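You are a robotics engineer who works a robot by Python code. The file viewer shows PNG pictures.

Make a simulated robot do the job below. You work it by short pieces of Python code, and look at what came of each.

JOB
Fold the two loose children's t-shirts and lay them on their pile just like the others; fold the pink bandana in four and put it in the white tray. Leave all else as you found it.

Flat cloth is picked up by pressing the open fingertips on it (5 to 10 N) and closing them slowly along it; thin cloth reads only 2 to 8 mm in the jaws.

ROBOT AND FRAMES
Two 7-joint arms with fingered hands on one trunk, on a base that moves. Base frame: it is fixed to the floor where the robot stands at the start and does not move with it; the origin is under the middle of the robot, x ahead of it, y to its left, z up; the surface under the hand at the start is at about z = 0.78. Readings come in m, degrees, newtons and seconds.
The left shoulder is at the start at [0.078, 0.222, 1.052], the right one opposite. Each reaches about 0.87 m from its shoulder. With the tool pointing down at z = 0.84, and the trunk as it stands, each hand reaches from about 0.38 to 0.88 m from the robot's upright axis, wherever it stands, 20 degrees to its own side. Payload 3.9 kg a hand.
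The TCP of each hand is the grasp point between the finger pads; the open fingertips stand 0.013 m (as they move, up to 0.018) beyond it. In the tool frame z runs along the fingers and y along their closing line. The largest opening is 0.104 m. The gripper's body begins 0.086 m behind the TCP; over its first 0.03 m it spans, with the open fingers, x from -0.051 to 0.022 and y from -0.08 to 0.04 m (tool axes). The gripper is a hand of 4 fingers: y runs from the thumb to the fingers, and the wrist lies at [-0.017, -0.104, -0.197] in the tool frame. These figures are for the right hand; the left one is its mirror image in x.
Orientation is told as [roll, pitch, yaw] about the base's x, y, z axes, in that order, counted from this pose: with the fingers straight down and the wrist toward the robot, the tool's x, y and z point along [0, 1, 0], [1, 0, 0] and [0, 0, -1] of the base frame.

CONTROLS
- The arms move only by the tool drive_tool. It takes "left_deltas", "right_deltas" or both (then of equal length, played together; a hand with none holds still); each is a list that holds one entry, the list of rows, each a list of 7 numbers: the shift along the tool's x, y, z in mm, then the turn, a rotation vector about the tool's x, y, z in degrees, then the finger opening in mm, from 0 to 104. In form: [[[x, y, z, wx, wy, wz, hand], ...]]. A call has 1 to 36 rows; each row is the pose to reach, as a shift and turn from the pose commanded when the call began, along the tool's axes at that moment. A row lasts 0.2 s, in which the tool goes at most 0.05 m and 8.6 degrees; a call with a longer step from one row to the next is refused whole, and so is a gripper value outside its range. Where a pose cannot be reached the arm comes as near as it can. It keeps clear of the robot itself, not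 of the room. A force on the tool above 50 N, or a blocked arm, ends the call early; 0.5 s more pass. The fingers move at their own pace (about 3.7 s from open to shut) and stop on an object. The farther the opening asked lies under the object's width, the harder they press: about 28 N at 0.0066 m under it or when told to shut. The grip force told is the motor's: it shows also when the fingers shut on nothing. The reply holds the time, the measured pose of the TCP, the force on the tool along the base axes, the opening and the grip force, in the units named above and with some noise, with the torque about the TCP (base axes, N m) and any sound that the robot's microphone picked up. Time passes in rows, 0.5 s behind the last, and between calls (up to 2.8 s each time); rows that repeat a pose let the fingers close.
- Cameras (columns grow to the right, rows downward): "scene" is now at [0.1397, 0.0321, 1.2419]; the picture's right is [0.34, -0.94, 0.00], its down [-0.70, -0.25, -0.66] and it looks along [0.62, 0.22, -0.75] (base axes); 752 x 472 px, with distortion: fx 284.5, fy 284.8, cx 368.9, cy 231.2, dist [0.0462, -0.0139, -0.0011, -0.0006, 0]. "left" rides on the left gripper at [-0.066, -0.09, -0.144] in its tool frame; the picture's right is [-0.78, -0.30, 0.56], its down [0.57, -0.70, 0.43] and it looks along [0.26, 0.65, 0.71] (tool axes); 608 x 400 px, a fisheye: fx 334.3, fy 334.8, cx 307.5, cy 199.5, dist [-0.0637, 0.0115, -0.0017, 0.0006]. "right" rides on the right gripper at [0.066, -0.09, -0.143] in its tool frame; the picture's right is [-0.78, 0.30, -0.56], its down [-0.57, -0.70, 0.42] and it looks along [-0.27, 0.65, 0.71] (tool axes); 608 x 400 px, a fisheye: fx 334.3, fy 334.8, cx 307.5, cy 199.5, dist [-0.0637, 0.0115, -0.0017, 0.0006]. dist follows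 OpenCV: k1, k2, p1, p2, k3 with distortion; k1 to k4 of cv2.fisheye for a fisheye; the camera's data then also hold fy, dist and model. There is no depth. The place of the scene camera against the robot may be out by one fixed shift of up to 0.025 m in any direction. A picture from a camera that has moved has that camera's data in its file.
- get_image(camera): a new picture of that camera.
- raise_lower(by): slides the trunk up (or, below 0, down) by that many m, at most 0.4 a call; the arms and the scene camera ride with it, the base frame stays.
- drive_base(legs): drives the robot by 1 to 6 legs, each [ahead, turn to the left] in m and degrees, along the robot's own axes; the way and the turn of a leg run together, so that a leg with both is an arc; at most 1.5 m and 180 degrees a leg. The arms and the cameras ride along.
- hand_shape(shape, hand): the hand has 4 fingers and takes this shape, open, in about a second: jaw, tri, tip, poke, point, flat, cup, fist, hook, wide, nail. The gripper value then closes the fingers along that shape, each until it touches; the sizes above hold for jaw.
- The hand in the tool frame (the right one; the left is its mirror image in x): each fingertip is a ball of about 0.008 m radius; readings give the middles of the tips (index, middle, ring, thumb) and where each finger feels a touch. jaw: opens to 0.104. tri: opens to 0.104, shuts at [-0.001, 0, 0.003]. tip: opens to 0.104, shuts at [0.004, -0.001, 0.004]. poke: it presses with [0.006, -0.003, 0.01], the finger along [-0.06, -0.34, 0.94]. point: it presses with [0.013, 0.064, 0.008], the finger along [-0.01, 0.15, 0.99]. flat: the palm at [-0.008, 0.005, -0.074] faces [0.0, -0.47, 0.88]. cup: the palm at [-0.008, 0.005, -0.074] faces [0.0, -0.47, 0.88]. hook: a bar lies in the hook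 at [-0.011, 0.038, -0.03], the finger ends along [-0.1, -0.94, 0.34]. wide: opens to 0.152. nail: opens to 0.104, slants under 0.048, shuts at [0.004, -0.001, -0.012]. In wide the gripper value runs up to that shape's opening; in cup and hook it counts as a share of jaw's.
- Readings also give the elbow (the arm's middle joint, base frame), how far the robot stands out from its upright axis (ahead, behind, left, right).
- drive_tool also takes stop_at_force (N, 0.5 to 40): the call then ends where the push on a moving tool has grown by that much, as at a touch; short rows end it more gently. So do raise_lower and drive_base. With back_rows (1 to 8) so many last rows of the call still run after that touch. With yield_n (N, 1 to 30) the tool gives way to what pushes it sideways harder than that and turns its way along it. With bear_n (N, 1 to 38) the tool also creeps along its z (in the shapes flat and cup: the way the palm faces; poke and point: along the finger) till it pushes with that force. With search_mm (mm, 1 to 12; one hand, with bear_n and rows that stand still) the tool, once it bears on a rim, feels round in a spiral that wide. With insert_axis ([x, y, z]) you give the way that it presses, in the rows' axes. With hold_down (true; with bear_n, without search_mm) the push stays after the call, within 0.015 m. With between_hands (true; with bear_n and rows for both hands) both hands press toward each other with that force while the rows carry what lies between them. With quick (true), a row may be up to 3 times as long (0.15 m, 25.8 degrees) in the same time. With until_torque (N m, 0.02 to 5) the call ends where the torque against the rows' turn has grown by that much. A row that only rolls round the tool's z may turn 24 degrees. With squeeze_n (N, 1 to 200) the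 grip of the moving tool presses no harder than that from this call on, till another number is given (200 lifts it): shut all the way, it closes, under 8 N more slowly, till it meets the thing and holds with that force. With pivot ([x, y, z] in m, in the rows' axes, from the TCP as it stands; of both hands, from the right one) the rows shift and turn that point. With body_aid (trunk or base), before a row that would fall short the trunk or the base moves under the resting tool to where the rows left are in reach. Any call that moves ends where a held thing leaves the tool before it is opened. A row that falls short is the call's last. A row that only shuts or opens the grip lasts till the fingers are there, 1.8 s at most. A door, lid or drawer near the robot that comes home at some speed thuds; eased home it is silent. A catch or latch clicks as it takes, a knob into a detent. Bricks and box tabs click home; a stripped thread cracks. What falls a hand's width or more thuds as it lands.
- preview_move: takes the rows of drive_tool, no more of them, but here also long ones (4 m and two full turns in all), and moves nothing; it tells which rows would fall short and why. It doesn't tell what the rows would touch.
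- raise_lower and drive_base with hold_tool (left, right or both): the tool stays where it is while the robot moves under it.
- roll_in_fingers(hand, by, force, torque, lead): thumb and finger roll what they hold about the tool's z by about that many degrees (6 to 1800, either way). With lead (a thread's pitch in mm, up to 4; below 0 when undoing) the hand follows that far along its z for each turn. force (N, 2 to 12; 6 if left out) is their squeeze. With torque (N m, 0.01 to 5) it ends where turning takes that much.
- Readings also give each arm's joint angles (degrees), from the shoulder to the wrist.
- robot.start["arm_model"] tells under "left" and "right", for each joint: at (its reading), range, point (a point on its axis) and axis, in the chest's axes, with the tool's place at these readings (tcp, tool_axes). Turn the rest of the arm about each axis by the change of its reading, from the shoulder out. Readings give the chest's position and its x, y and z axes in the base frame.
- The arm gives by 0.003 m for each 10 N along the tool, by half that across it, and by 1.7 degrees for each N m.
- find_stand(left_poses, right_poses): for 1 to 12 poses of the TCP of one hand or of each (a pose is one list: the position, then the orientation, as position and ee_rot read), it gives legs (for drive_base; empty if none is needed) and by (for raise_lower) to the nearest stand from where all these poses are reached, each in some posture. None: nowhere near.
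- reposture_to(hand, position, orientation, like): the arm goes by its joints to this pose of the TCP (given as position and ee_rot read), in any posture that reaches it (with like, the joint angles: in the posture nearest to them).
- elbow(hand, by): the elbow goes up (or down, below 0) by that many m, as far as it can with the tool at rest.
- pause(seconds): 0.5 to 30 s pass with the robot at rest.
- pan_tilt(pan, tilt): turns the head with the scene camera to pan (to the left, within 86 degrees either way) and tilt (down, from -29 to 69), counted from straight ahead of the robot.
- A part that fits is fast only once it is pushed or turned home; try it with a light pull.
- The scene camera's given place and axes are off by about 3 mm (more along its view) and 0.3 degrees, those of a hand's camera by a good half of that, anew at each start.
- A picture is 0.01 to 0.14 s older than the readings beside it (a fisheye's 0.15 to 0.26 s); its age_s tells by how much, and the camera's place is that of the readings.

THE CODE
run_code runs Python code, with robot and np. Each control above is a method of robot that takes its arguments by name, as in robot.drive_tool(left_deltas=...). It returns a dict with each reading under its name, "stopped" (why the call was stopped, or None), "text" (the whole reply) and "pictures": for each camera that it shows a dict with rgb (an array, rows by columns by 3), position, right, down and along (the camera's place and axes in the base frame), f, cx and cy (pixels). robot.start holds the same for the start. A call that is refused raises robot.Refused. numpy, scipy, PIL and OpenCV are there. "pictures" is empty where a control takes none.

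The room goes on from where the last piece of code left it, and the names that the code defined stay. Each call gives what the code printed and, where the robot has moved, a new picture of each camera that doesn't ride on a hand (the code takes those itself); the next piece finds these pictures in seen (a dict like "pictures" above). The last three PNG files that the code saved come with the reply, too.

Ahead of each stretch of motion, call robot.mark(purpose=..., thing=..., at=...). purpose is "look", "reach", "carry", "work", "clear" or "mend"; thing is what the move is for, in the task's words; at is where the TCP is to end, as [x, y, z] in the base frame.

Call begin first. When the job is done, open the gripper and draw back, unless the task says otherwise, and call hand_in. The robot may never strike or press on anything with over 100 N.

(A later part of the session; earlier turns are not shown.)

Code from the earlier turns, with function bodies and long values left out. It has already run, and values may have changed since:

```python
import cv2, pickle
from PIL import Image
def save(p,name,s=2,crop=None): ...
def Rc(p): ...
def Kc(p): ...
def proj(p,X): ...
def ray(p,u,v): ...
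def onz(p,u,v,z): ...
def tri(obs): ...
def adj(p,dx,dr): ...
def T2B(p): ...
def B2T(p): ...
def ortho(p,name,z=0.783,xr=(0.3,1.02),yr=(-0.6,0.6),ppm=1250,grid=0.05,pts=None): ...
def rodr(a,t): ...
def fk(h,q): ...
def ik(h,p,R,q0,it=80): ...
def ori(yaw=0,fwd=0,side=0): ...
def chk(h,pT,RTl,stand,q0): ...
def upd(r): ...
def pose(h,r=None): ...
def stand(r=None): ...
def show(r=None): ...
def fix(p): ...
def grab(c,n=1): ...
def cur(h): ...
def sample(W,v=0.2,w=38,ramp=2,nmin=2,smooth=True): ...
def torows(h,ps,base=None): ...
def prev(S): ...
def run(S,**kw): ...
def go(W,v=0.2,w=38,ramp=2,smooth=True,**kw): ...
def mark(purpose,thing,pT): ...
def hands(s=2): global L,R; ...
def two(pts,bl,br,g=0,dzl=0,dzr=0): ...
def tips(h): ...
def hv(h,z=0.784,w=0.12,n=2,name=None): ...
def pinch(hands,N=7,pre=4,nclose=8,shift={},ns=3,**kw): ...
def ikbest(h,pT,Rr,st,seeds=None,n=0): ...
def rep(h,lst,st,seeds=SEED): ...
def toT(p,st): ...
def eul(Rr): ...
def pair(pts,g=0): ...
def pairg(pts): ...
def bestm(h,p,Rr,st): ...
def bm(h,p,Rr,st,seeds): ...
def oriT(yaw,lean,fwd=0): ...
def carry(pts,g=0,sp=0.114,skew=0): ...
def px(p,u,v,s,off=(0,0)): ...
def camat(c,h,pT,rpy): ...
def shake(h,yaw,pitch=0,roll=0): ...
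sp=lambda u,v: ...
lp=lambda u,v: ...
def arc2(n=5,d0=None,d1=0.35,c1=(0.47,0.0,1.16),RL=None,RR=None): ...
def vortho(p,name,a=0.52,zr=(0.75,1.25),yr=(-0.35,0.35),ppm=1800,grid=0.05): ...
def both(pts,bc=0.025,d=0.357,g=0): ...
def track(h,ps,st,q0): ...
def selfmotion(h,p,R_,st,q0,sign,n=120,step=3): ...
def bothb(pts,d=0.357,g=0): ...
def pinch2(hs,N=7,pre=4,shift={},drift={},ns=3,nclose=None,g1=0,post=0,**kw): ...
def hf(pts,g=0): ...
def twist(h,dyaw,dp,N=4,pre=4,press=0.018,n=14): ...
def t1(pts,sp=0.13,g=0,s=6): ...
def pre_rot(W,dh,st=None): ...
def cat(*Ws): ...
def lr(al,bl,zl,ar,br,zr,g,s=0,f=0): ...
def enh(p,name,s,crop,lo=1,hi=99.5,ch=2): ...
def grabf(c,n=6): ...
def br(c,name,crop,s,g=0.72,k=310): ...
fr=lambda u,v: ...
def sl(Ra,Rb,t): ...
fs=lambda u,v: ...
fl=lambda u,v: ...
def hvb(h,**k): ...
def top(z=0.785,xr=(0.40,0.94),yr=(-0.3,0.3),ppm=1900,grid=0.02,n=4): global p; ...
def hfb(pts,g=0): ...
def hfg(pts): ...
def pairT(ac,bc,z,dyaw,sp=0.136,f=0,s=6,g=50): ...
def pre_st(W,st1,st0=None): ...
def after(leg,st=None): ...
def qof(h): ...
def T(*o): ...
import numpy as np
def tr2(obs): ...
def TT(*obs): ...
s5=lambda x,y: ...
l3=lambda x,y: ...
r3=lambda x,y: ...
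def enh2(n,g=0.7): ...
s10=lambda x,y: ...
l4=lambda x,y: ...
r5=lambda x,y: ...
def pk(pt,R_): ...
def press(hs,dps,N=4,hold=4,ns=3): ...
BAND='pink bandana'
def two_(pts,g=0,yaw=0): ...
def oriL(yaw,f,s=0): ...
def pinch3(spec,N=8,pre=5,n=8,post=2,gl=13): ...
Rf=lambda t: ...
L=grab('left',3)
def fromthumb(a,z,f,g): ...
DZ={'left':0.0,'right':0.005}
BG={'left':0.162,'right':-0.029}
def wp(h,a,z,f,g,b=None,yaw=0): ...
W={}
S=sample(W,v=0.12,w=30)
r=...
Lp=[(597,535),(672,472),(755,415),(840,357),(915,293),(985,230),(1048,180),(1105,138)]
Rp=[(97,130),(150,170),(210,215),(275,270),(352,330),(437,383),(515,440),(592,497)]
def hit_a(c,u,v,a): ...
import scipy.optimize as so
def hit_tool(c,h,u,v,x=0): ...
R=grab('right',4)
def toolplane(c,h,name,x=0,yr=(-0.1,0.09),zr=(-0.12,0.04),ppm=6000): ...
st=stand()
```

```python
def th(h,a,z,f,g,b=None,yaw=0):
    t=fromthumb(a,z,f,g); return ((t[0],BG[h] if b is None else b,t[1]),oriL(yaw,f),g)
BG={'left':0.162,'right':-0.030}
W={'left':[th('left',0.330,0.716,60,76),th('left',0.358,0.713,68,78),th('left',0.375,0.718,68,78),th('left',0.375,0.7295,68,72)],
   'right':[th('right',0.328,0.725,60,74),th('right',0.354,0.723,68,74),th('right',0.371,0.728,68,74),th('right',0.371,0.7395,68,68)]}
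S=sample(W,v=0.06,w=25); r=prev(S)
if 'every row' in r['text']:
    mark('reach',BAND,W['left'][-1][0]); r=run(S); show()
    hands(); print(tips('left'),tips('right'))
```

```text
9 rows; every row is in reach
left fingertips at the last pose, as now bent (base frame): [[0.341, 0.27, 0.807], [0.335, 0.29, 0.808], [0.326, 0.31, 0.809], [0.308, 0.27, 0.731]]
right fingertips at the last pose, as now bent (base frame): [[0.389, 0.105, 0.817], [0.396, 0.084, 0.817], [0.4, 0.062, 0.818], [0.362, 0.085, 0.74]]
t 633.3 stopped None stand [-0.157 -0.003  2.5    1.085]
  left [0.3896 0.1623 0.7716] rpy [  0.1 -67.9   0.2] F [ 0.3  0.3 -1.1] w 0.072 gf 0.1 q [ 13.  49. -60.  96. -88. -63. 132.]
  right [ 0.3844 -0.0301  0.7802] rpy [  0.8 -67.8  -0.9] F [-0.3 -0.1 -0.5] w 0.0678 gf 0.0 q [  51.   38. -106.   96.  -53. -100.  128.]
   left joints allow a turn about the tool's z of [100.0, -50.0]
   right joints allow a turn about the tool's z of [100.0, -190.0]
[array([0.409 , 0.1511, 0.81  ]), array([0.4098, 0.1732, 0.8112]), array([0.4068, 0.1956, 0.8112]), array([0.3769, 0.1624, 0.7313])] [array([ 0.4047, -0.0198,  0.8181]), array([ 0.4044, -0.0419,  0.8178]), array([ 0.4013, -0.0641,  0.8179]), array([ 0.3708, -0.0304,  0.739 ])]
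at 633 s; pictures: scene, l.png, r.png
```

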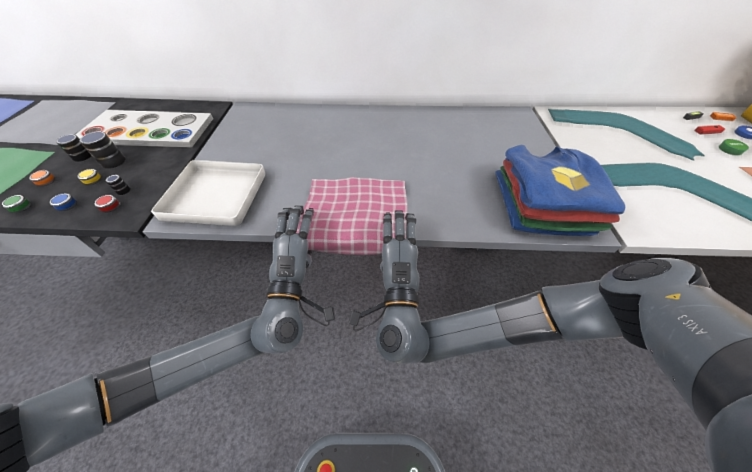

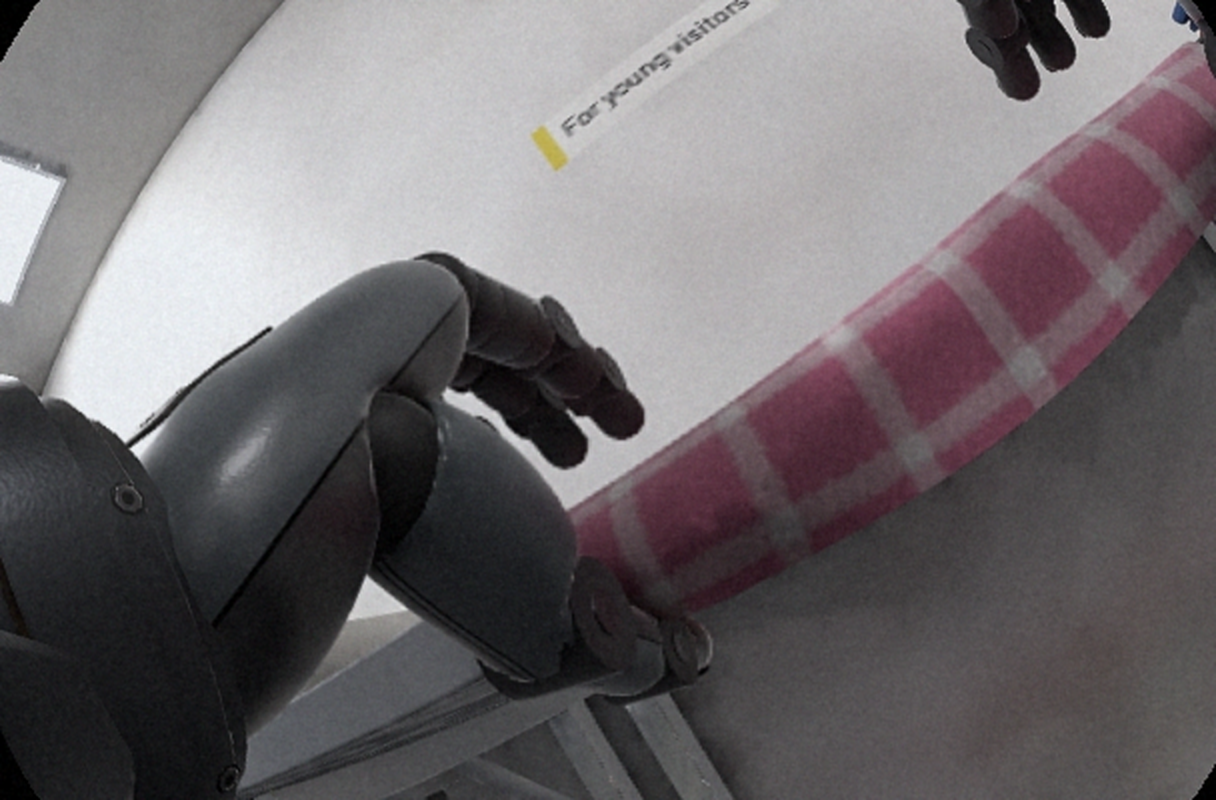

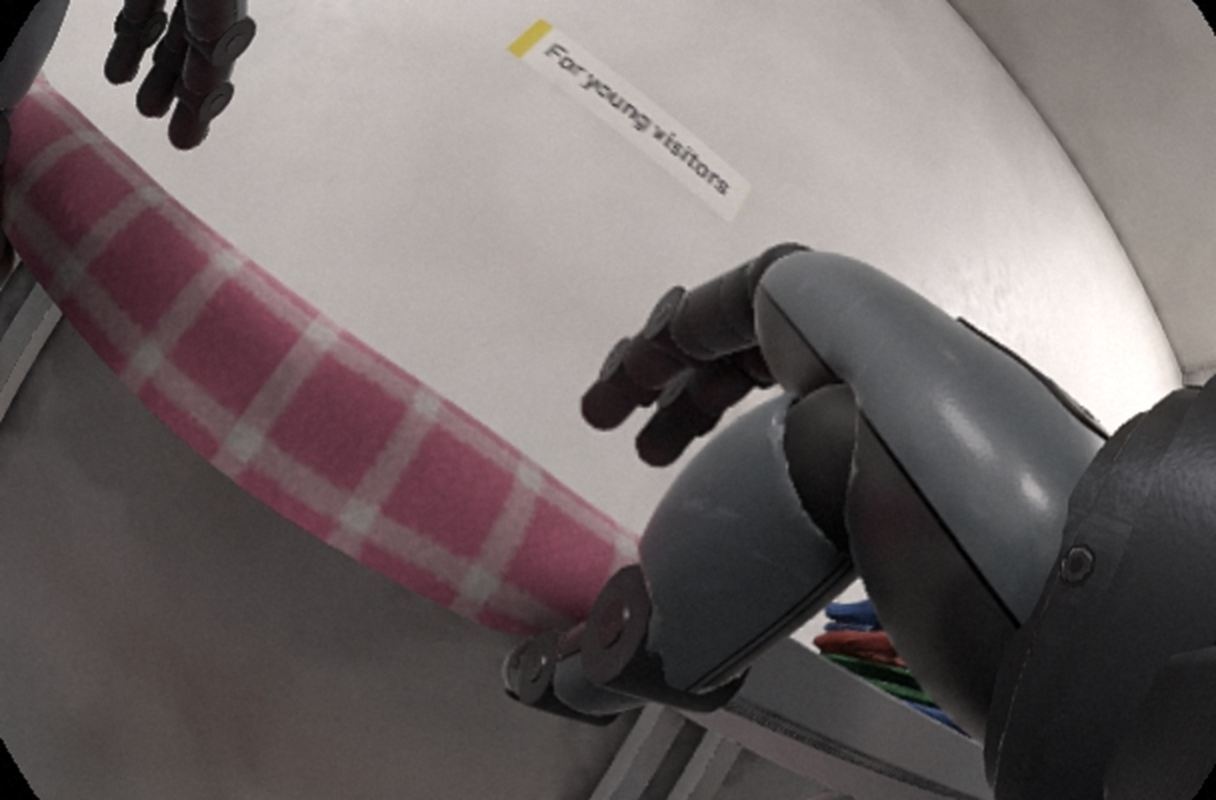

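```python
L=grab('left',10); R=grab('right',10)
br(L,'l.png',(270,220,420,360),8,g=0.55,k=330); br(R,'r.png',(190,220,340,360),8,g=0.55,k=330)
Lp=[(790,533),(915,452),(1028,365),(1118,280),(1180,205)]
Rp=[(72,268),(147,355),(245,445),(358,520),(475,587)]
for l,r_ in zip(Lp,Rp): print(TT((L,l[0]/2,l[1]/2),(R,r_[0]/2,r_[1]/2)))
Lp=[(622,492),(730,415),(838,338),(940,262),(1025,190),(1098,128),(1155,84)]
Rp=[(88,135),(148,192),(228,260),(322,328),(425,400),(528,475),(625,550)]
for l,r_ in zip(Lp,Rp): print(TT((L,l[0]/2,l[1]/2),(R,r_[0]/2,r_[1]/2)))
c=grab('scene',8); br(c,'s.png',(280,200,420,270),9)
```

```text
(array([0.354, 0.118, 0.749]), [0.0025, 0.0025])
(array([0.354, 0.089, 0.747]), [0.0014, 0.0014])
(array([0.354, 0.059, 0.746]), [0.0007, 0.0007])
(array([0.351, 0.031, 0.747]), [0.0009, 0.0009])
(array([0.351, 0.004, 0.749]), [0.0003, 0.0003])
(array([0.364, 0.148, 0.777]), [0.0015, 0.0015])
(array([0.359, 0.116, 0.775]), [0.001, 0.001])
(array([0.361, 0.088, 0.775]), [0.0008, 0.0008])
(array([0.359, 0.06 , 0.775]), [0.0013, 0.0013])
(array([0.358, 0.032, 0.776]), [0.0011, 0.0011])
(array([0.355, 0.005, 0.775]), [0.0007, 0.0007])
(array([ 0.36 , -0.025,  0.774]), [0.0002, 0.0002])
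at 633 s; pictures: l.png, r.png, s.png
```

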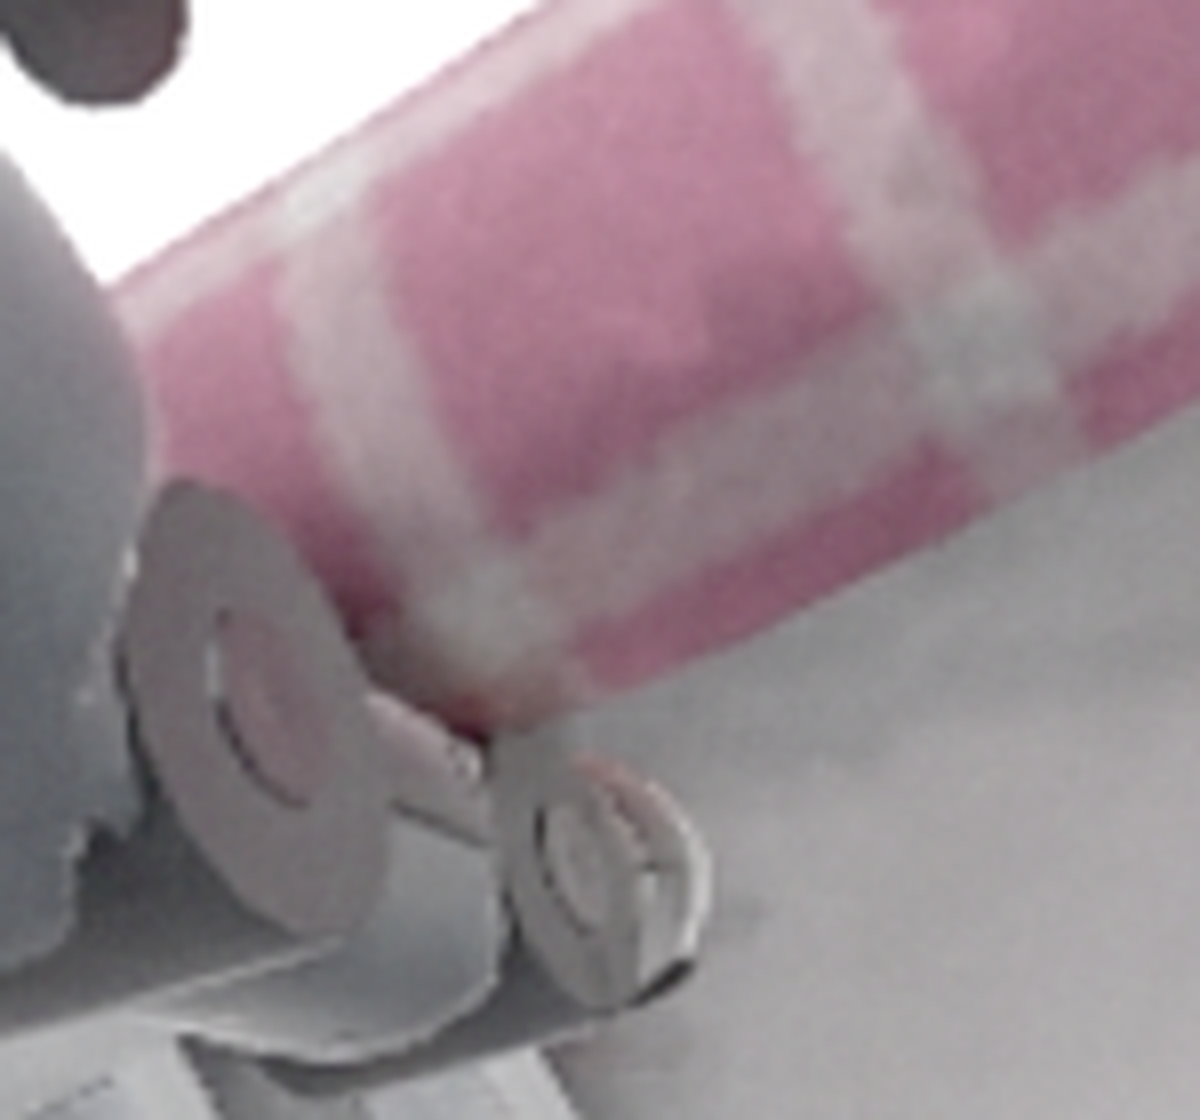

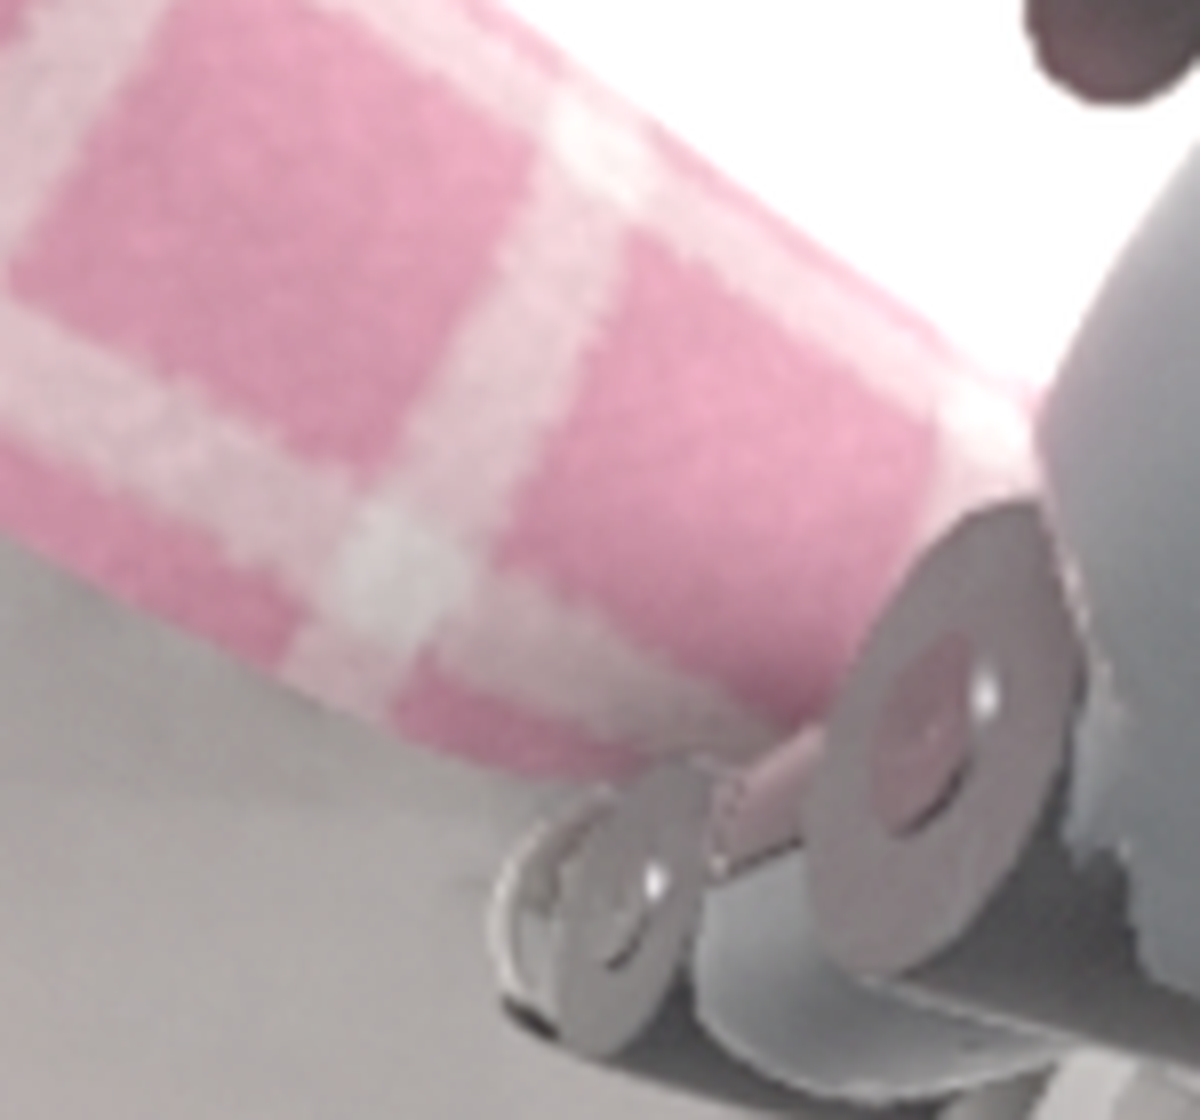

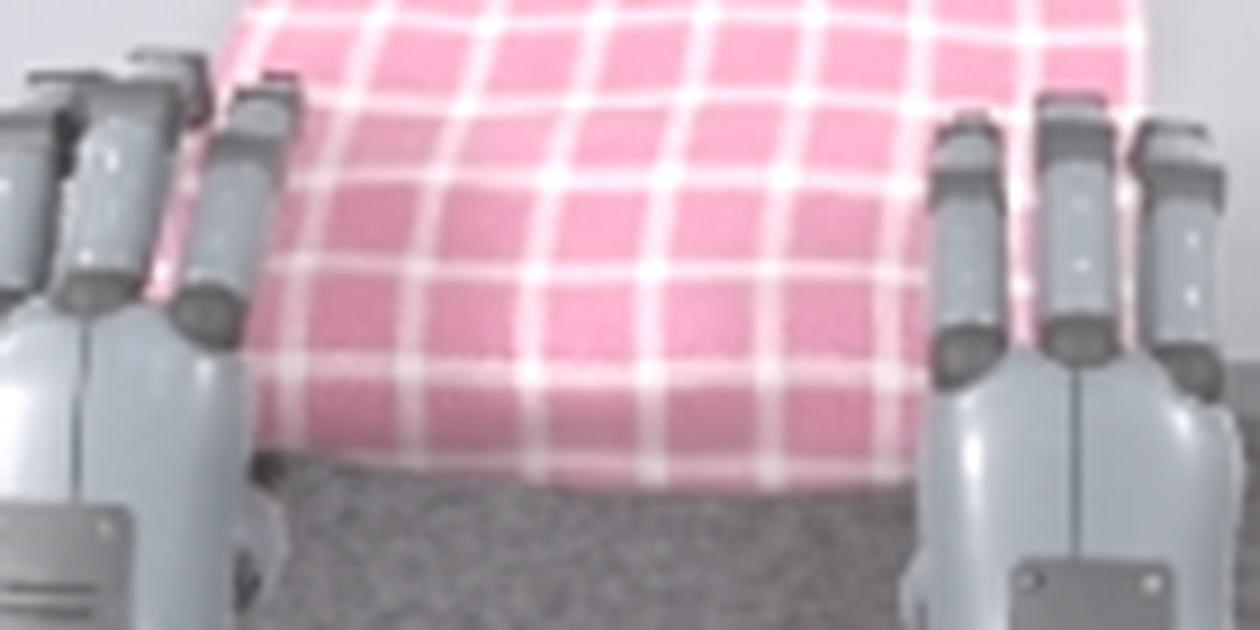

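```python
def hit_b(c,u,v,b):
    f=lambda x: (proj(c,T2B(np.array([[x[0],b,x[1]]])))[0]-[u,v])
    return np.round(so.least_squares(f,[0.36,0.75]).x,4)
print('L line2: x2',hit_b(L,270+320/8,220+205/8,0.148),'mid',hit_b(L,270+360/8,220+400/8,0.148),'x1',hit_b(L,270+485/8,220+605/8,0.148),'edge',hit_b(L,270+555/8,220+705/8,0.148))
print('L line3: x1',hit_b(L,270+975/8,220+345/8,0.118),'edge',hit_b(L,270+1035/8,220+480/8,0.118))
print('R line7: x2',hit_b(R,190+590/8,220+150/8,0.005),'x1',hit_b(R,190+400/8,220+580/8,0.004),'edge',hit_b(R,190+325/8,220+700/8,0.004))
print('R line8: x2',hit_b(R,190+1000/8,220+420/8,-0.025),'mid',hit_b(R,190+930/8,220+520/8,-0.025))
print('R edge',[ (b,hit_b(R,190+580/8,220+780/8,b)) for b in (-0.01,-0.013,-0.016)])
for h,c in (('left',L),('right',R)):
    t=tips(h)[3]; print(h,t,(proj(c,T2B(t[None]))[0]-[270 if h=='left' else 190,220])*8)
```

```text
L line2: x2 [0.3642 0.7757] mid [0.3545 0.7633] x1 [0.3553 0.7504] edge [0.3567 0.7438]
L line3: x1 [0.3527 0.7482] edge [0.3474 0.7409]
R line7: x2 [0.3564 0.7755] x1 [0.3481 0.7502] edge [0.3488 0.7429]
R line8: x2 [0.3593 0.7758] mid [0.3611 0.7688]
R edge [(-0.01, array([0.3494, 0.7458])), (-0.013, array([0.3576, 0.7455])), (-0.016, array([0.3658, 0.7451]))]
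left [0.3769 0.1624 0.7313] [570.0705 922.4445]
right [ 0.3708 -0.0304  0.739 ] [701.5726 949.7743]
at 633 s; pictures: none, as the robot has not moved
```

```python
W={'left':[th('left',0.3625,0.7310,68,64),th('left',0.3516,0.7400,68,55),th('left',0.3440,0.754,68,42)],
   'right':[th('right',0.356,0.7405,68,61),th('right',0.346,0.7495,68,52),th('right',0.340,0.762,68,40)]}
S=sample(W,v=0.035,w=25); r=prev(S)
if 'every row' in r['text']:
    mark('reach',BAND,W['left'][-1][0]); r=run(S); show()
    L=grab('left',6); R=grab('right',6); br(L,'l.png',(200,0,608,380),3,g=0.6,k=320); br(R,'r.png',(0,0,408,380),3,g=0.6,k=320); print(tips('left'),tips('right'))
    c=grab('scene',6); br(c,'s.png',(260,170,440,280),7)
```

```text
8 rows; every row is in reach
left fingertips at the last pose, as now bent (base frame): [[0.307, 0.258, 0.822], [0.301, 0.278, 0.822], [0.291, 0.299, 0.823], [0.272, 0.258, 0.739]]
right fingertips at the last pose, as now bent (base frame): [[0.354, 0.094, 0.827], [0.361, 0.073, 0.827], [0.365, 0.052, 0.827], [0.327, 0.074, 0.749]]
t 635.5 stopped None stand [-0.157 -0.002  2.5    1.086]
  left [0.3515 0.1628 0.782 ] rpy [ -0.1 -68.2   0.1] F [ 0.2  0.5 -1.4] w 0.04 gf 0.1 q [  9.  53. -62. 103. -88. -67. 130.]
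  right [ 0.3475 -0.0298  0.7897] rpy [ -0.8 -68.4   0.6] F [-0.  -0.1 -0.3] w 0.0387 gf 0.0 q [  44.   40. -101.  100.  -61. -100.  122.]
   left joints allow a turn about the tool's z of [90.0, -50.0]
   right joints allow a turn about the tool's z of [100.0, -180.0]
[array([0.3661, 0.154 , 0.8076]), array([0.3661, 0.1738, 0.8076]), array([0.3618, 0.1951, 0.809 ]), array([0.3433, 0.1627, 0.7543])] [array([ 0.361 , -0.0205,  0.8135]), array([ 0.3611, -0.04  ,  0.8142]), array([ 0.3584, -0.0616,  0.8151]), array([ 0.34  , -0.0287,  0.7625])]
at 636 s; pictures: scene, l.png, r.png, s.png
```

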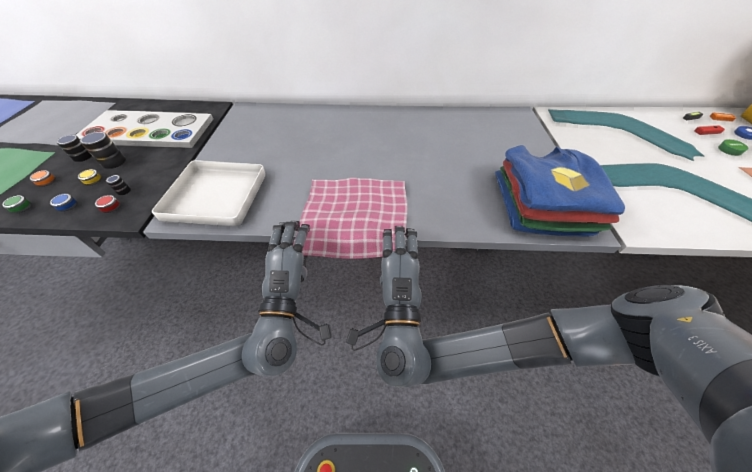

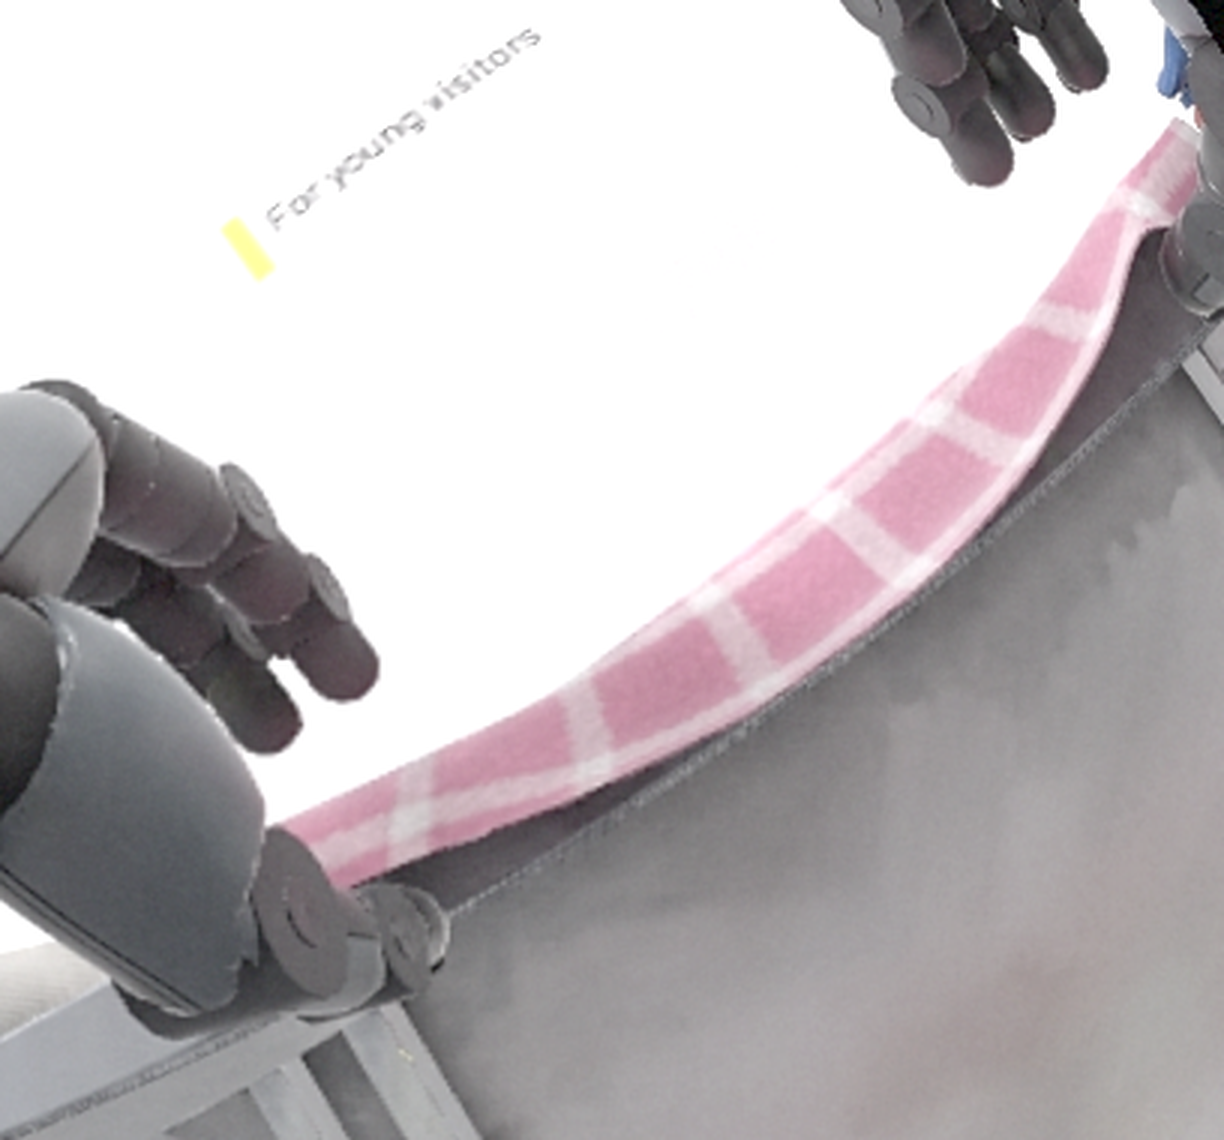

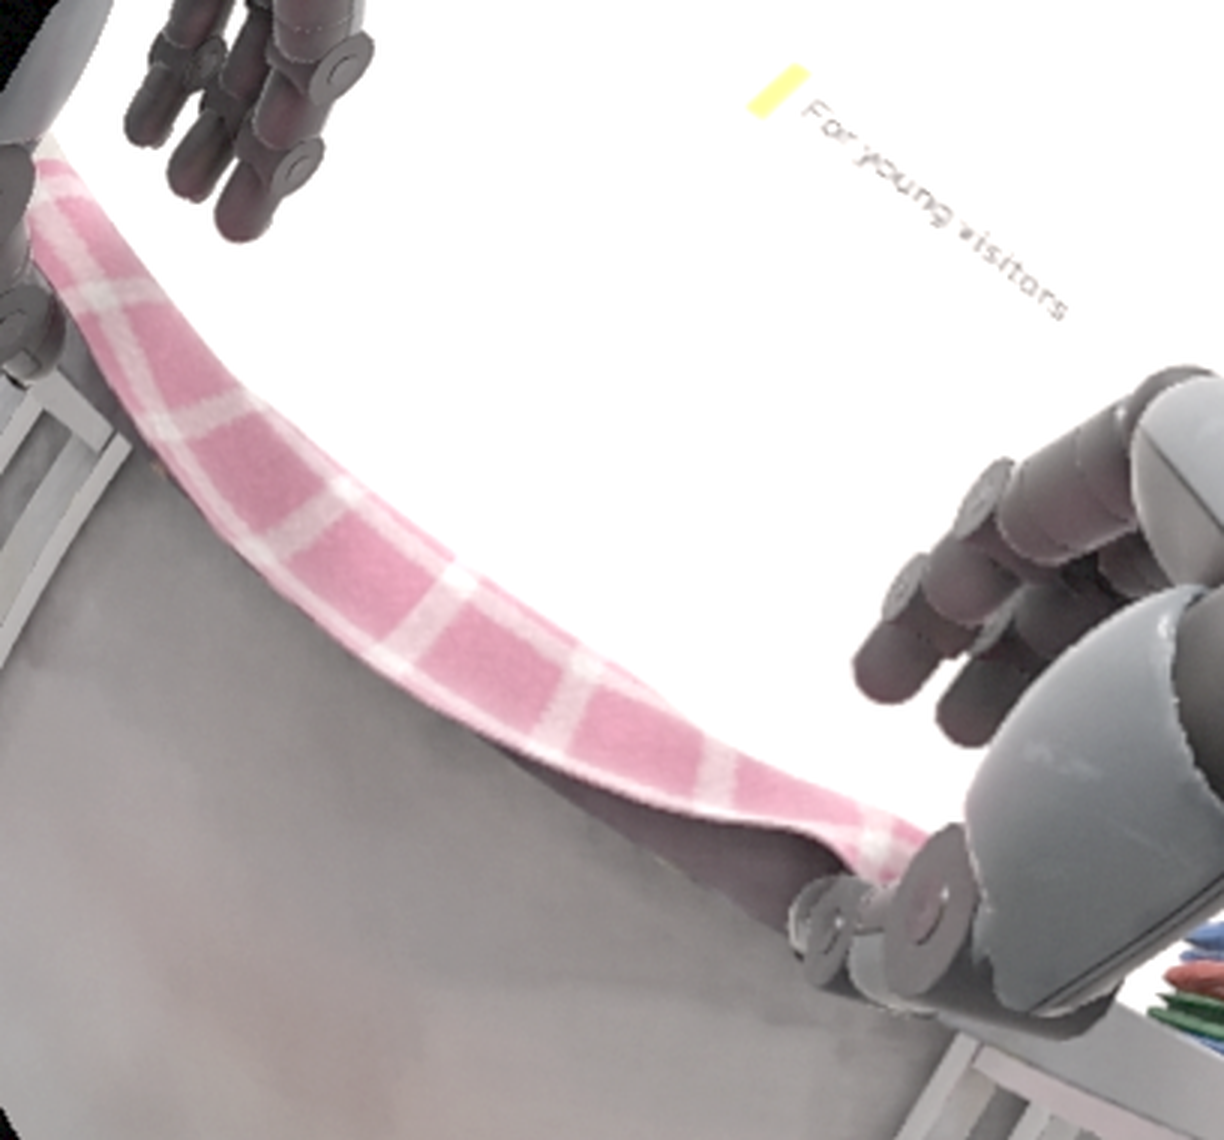

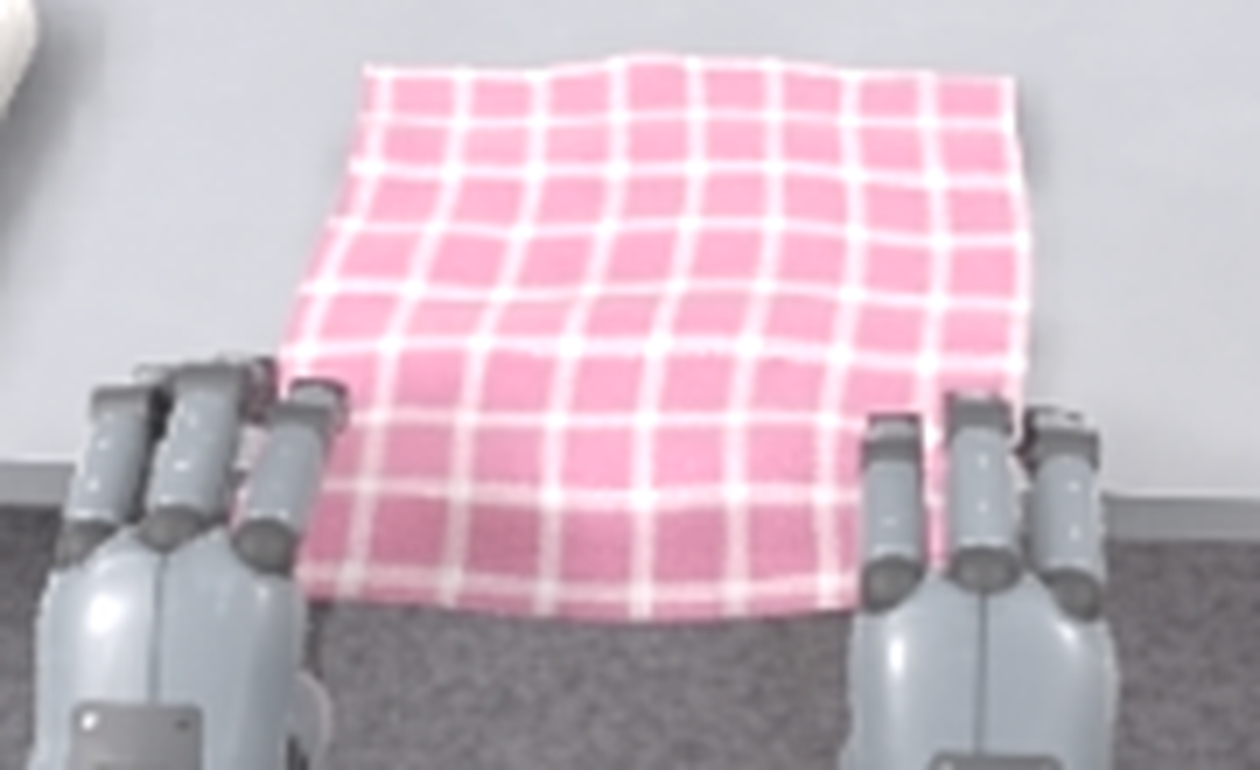

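```python
W={'left':[th('left',0.3415,0.763,68,28),th('left',0.340,0.771,68,13),th('left',0.340,0.776,68,0)],
   'right':[th('right',0.338,0.770,68,27),th('right',0.337,0.777,68,13),th('right',0.337,0.781,68,0)]}
S=sample(W,v=0.035,w=25,ramp=0)
for h in S: S[h]+= [S[h][-1]]*2
mark('reach',BAND,W['left'][-1][0]); r=run(S); show()
L=grab('left',6); R=grab('right',6); br(L,'l.png',(200,0,608,380),3,g=0.7,k=300); br(R,'r.png',(0,0,408,380),3,g=0.7,k=300); print(tips('left'),tips('right'))
c=grab('scene',6); br(c,'s.png',(260,170,440,280),7)
```

```text
t 637.8 stopped None stand [-0.157 -0.003  2.5    1.085]
  left [0.3404 0.1621 0.7855] rpy [ -0.1 -68.2   0.1] F [ 0.6  0.3 -1.1] w 0.0 gf 20.7 q [  8.  54. -62. 105. -88. -67. 130.]
  right [ 0.3378 -0.0296  0.7905] rpy [  0.4 -67.9   0. ] F [ 0.2 -0.2 -0.6] w 0.0 gf 21.0 q [  42.   40. -100.  102.  -62. -100.  121.]
   left_mean force [0.48, 0.57, -1.08]
   right_mean force [0.17, -0.14, -0.61]
   left joints allow a turn about the tool's z of [90.0, -50.0]
   right joints allow a turn about the tool's z of [100.0, -180.0]
[array([0.3467, 0.1547, 0.7876]), array([0.3458, 0.1726, 0.7854]), array([0.3414, 0.1916, 0.7866]), array([0.3406, 0.1625, 0.7748])] [array([ 0.3444, -0.0225,  0.7933]), array([ 0.3443, -0.0404,  0.791 ]), array([ 0.3374, -0.0588,  0.7902]), array([ 0.3376, -0.0319,  0.7795])]
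at 638 s; pictures: scene, l.png, r.png, s.png
```

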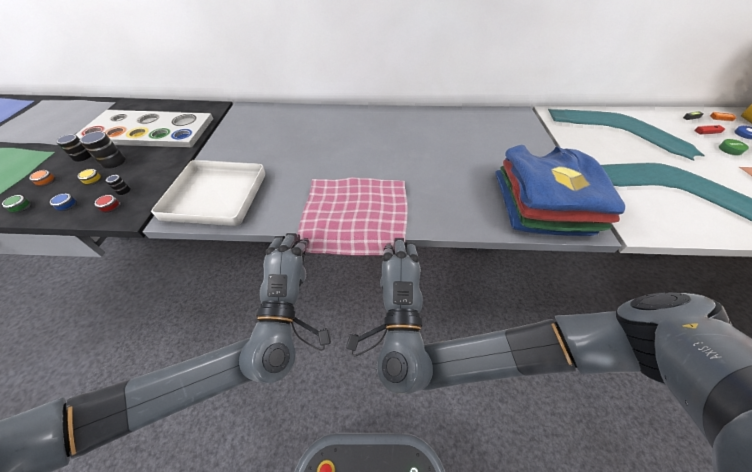

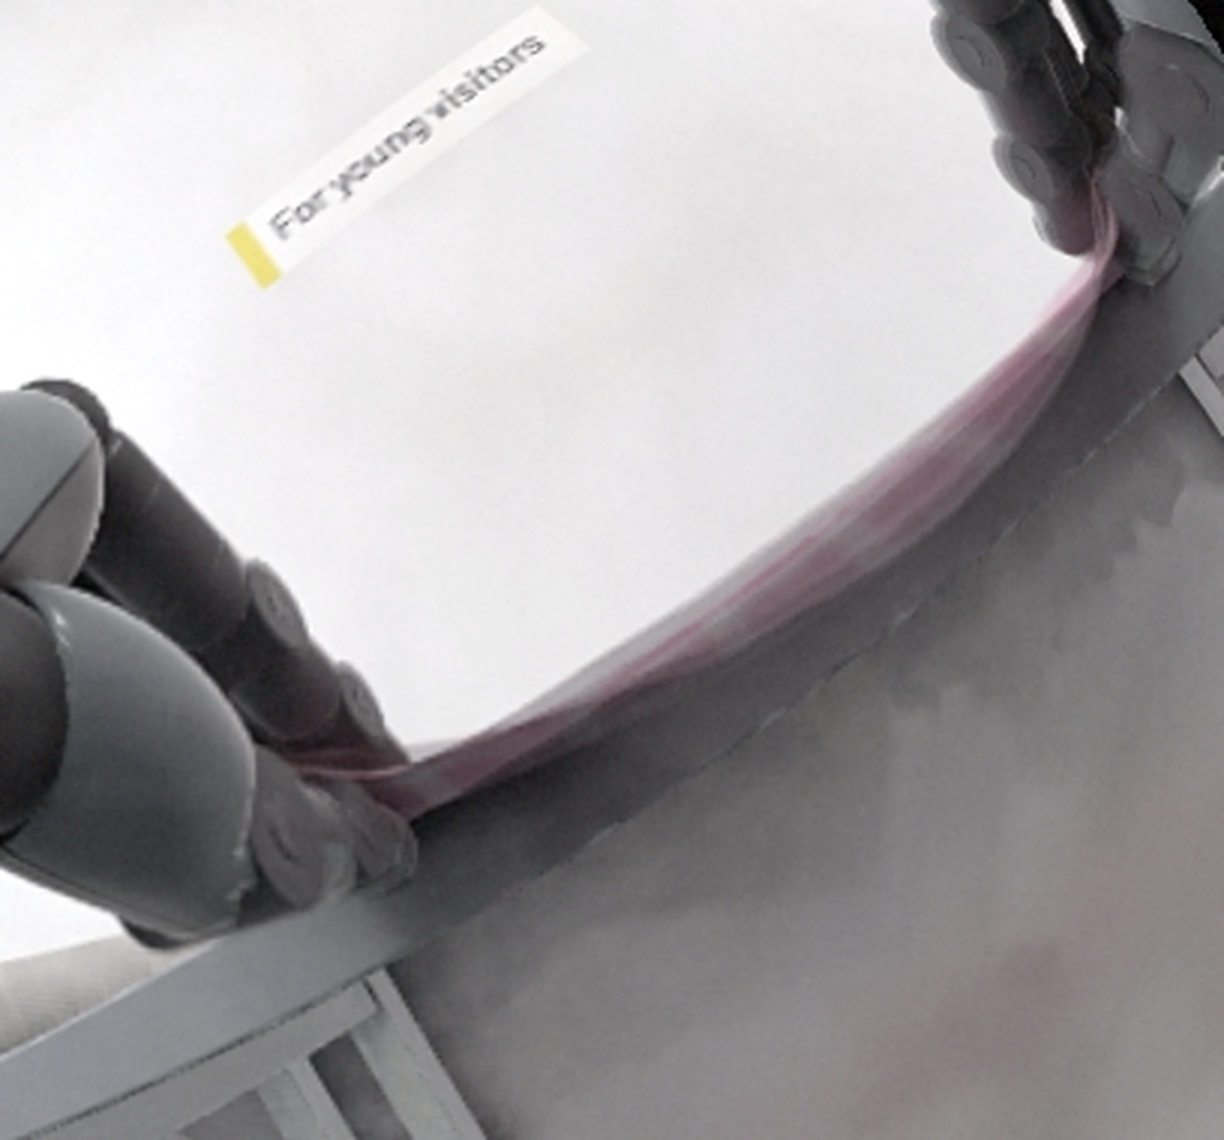

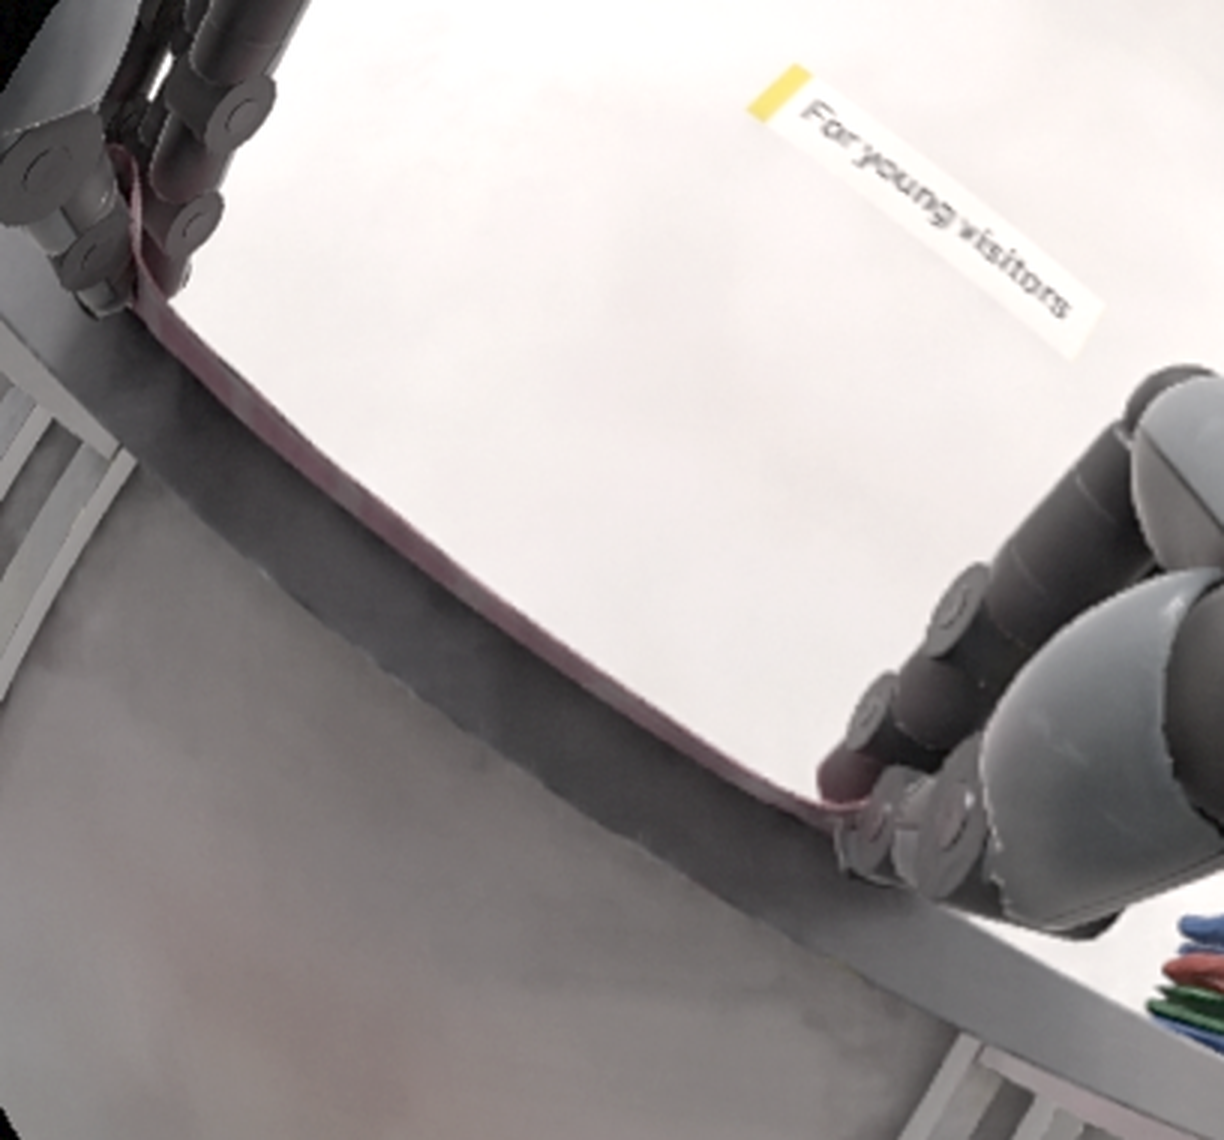

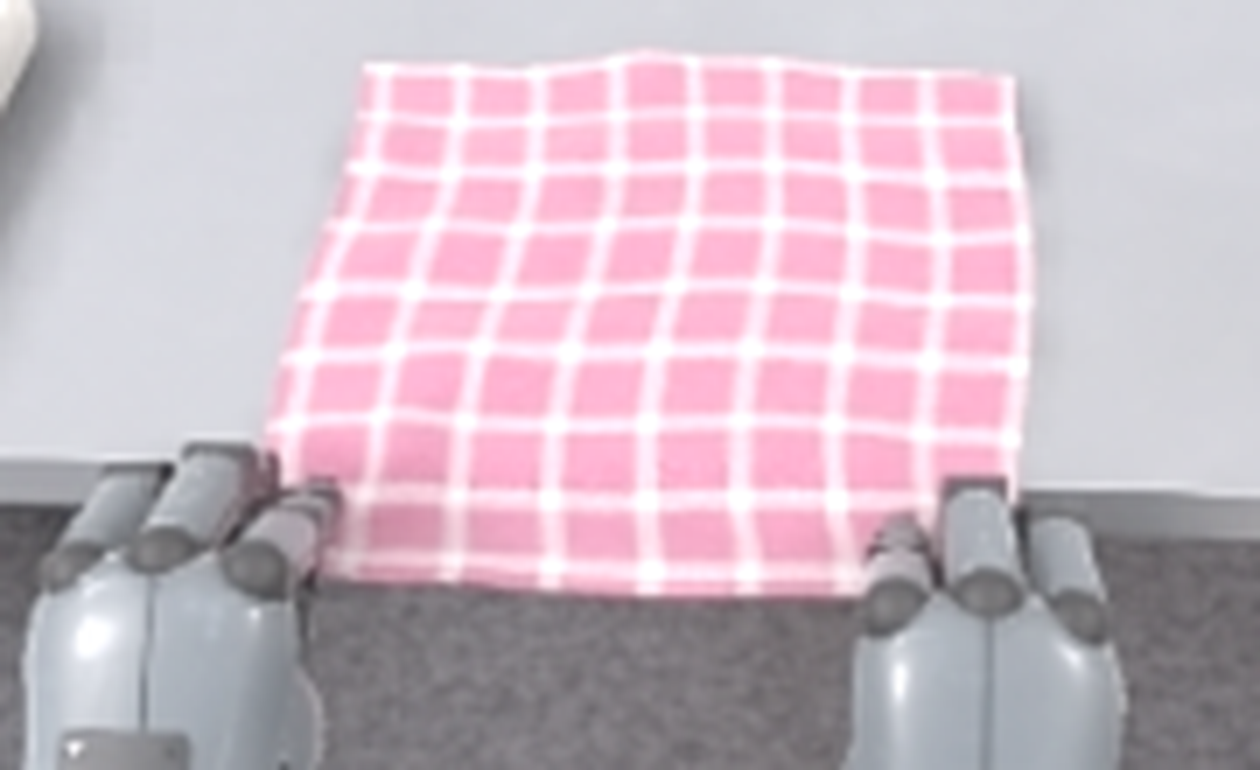

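```python
top(z=0.783,xr=(0.28,0.62),yr=(-0.14,0.28),ppm=3000,n=8)
```

```text
at 638 s; pictures: o.png
```

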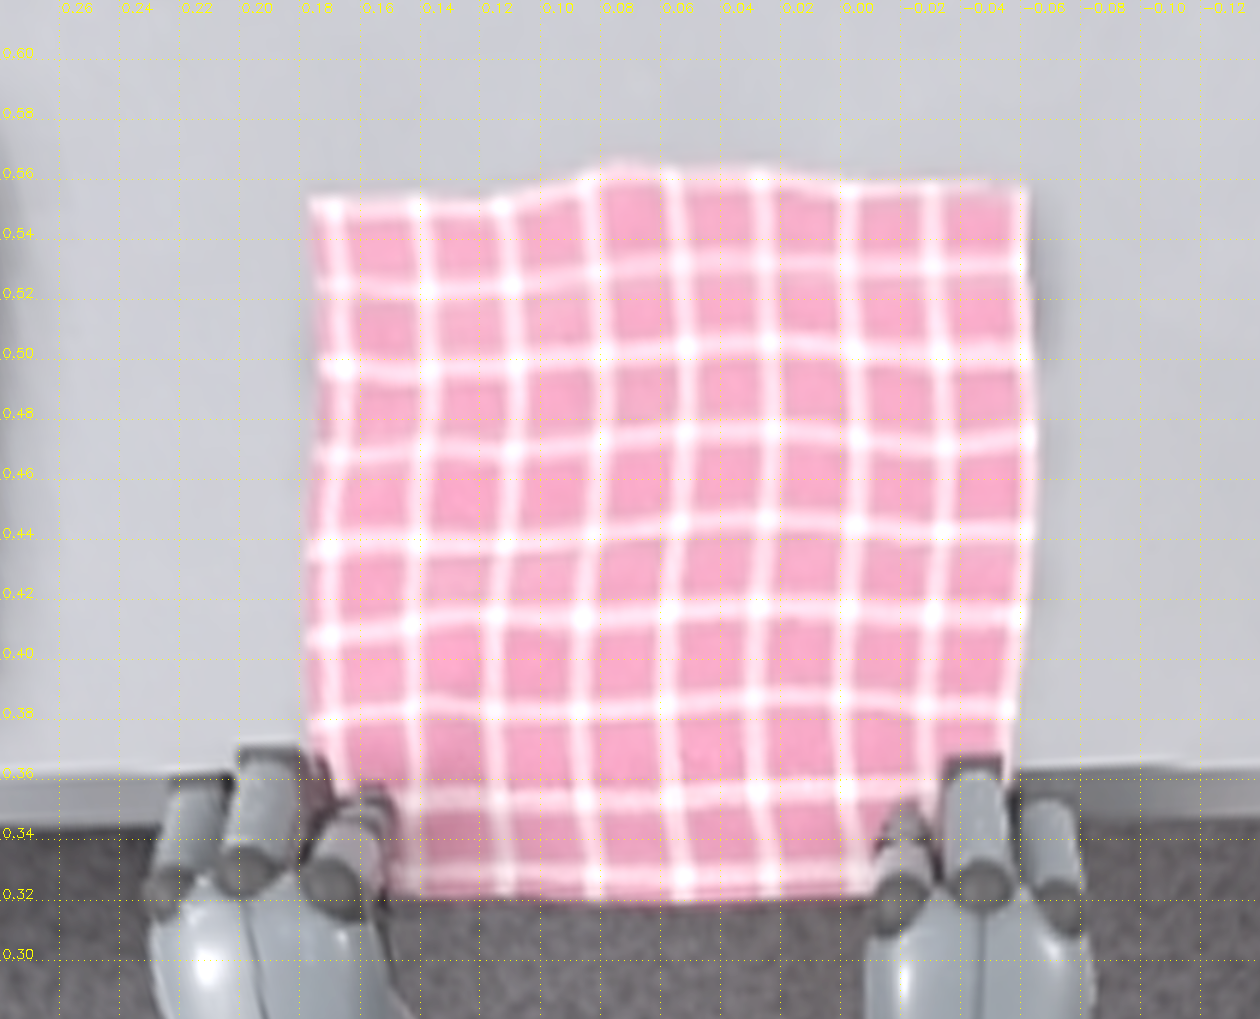

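```python
BG={'left':0.1625,'right':-0.0305}
path=[(0.347,0.815,62),(0.368,0.848,48),(0.402,0.870,32),(0.442,0.875,14),(0.484,0.858,-6),(0.515,0.825,-24)]
W={h:[wp(h,a,z,f,0) for a,z,f in path] for h in ('left','right')}
S=sample(W,v=0.09,w=28); r=prev(S)
if 'every row' in r['text']:
    mark('work',BAND,W['left'][-1][0]); r=run(S); show()
    hands(); top(z=0.783,xr=(0.34,0.66),yr=(-0.14,0.28),ppm=3000,n=4)
```

```text
19 rows; every row is in reach
left fingertips at the last pose, as now bent (base frame): [[0.443, 0.305, 0.82], [0.437, 0.321, 0.82], [0.433, 0.339, 0.823], [0.434, 0.31, 0.824]]
right fingertips at the last pose, as now bent (base frame): [[0.496, 0.134, 0.827], [0.503, 0.117, 0.824], [0.508, 0.1, 0.829], [0.492, 0.123, 0.829]]
t 642.8 stopped None stand [-0.157 -0.003  2.5    1.085]
  left [0.5149 0.1608 0.8243] rpy [-0.2 24.  -0.1] F [ 0.4 -1.8 -0.9] w 0.0 gf 28.2 q [ 64.  35. -52.  70.  61. -85.  39.]
  right [ 0.5139 -0.0305  0.8294] rpy [-0.2 23.9 -0.4] F [-0.1  2.6  0.6] w 0.0 gf 28.6 q [ 72.  30. -62.  70.  65. -84.  54.]
   left joints allow a turn about the tool's z of [50.0, -30.0]
   right joints allow a turn about the tool's z of [30.0, -60.0]
at 643 s; pictures: scene, l.png, r.png, o.png
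```

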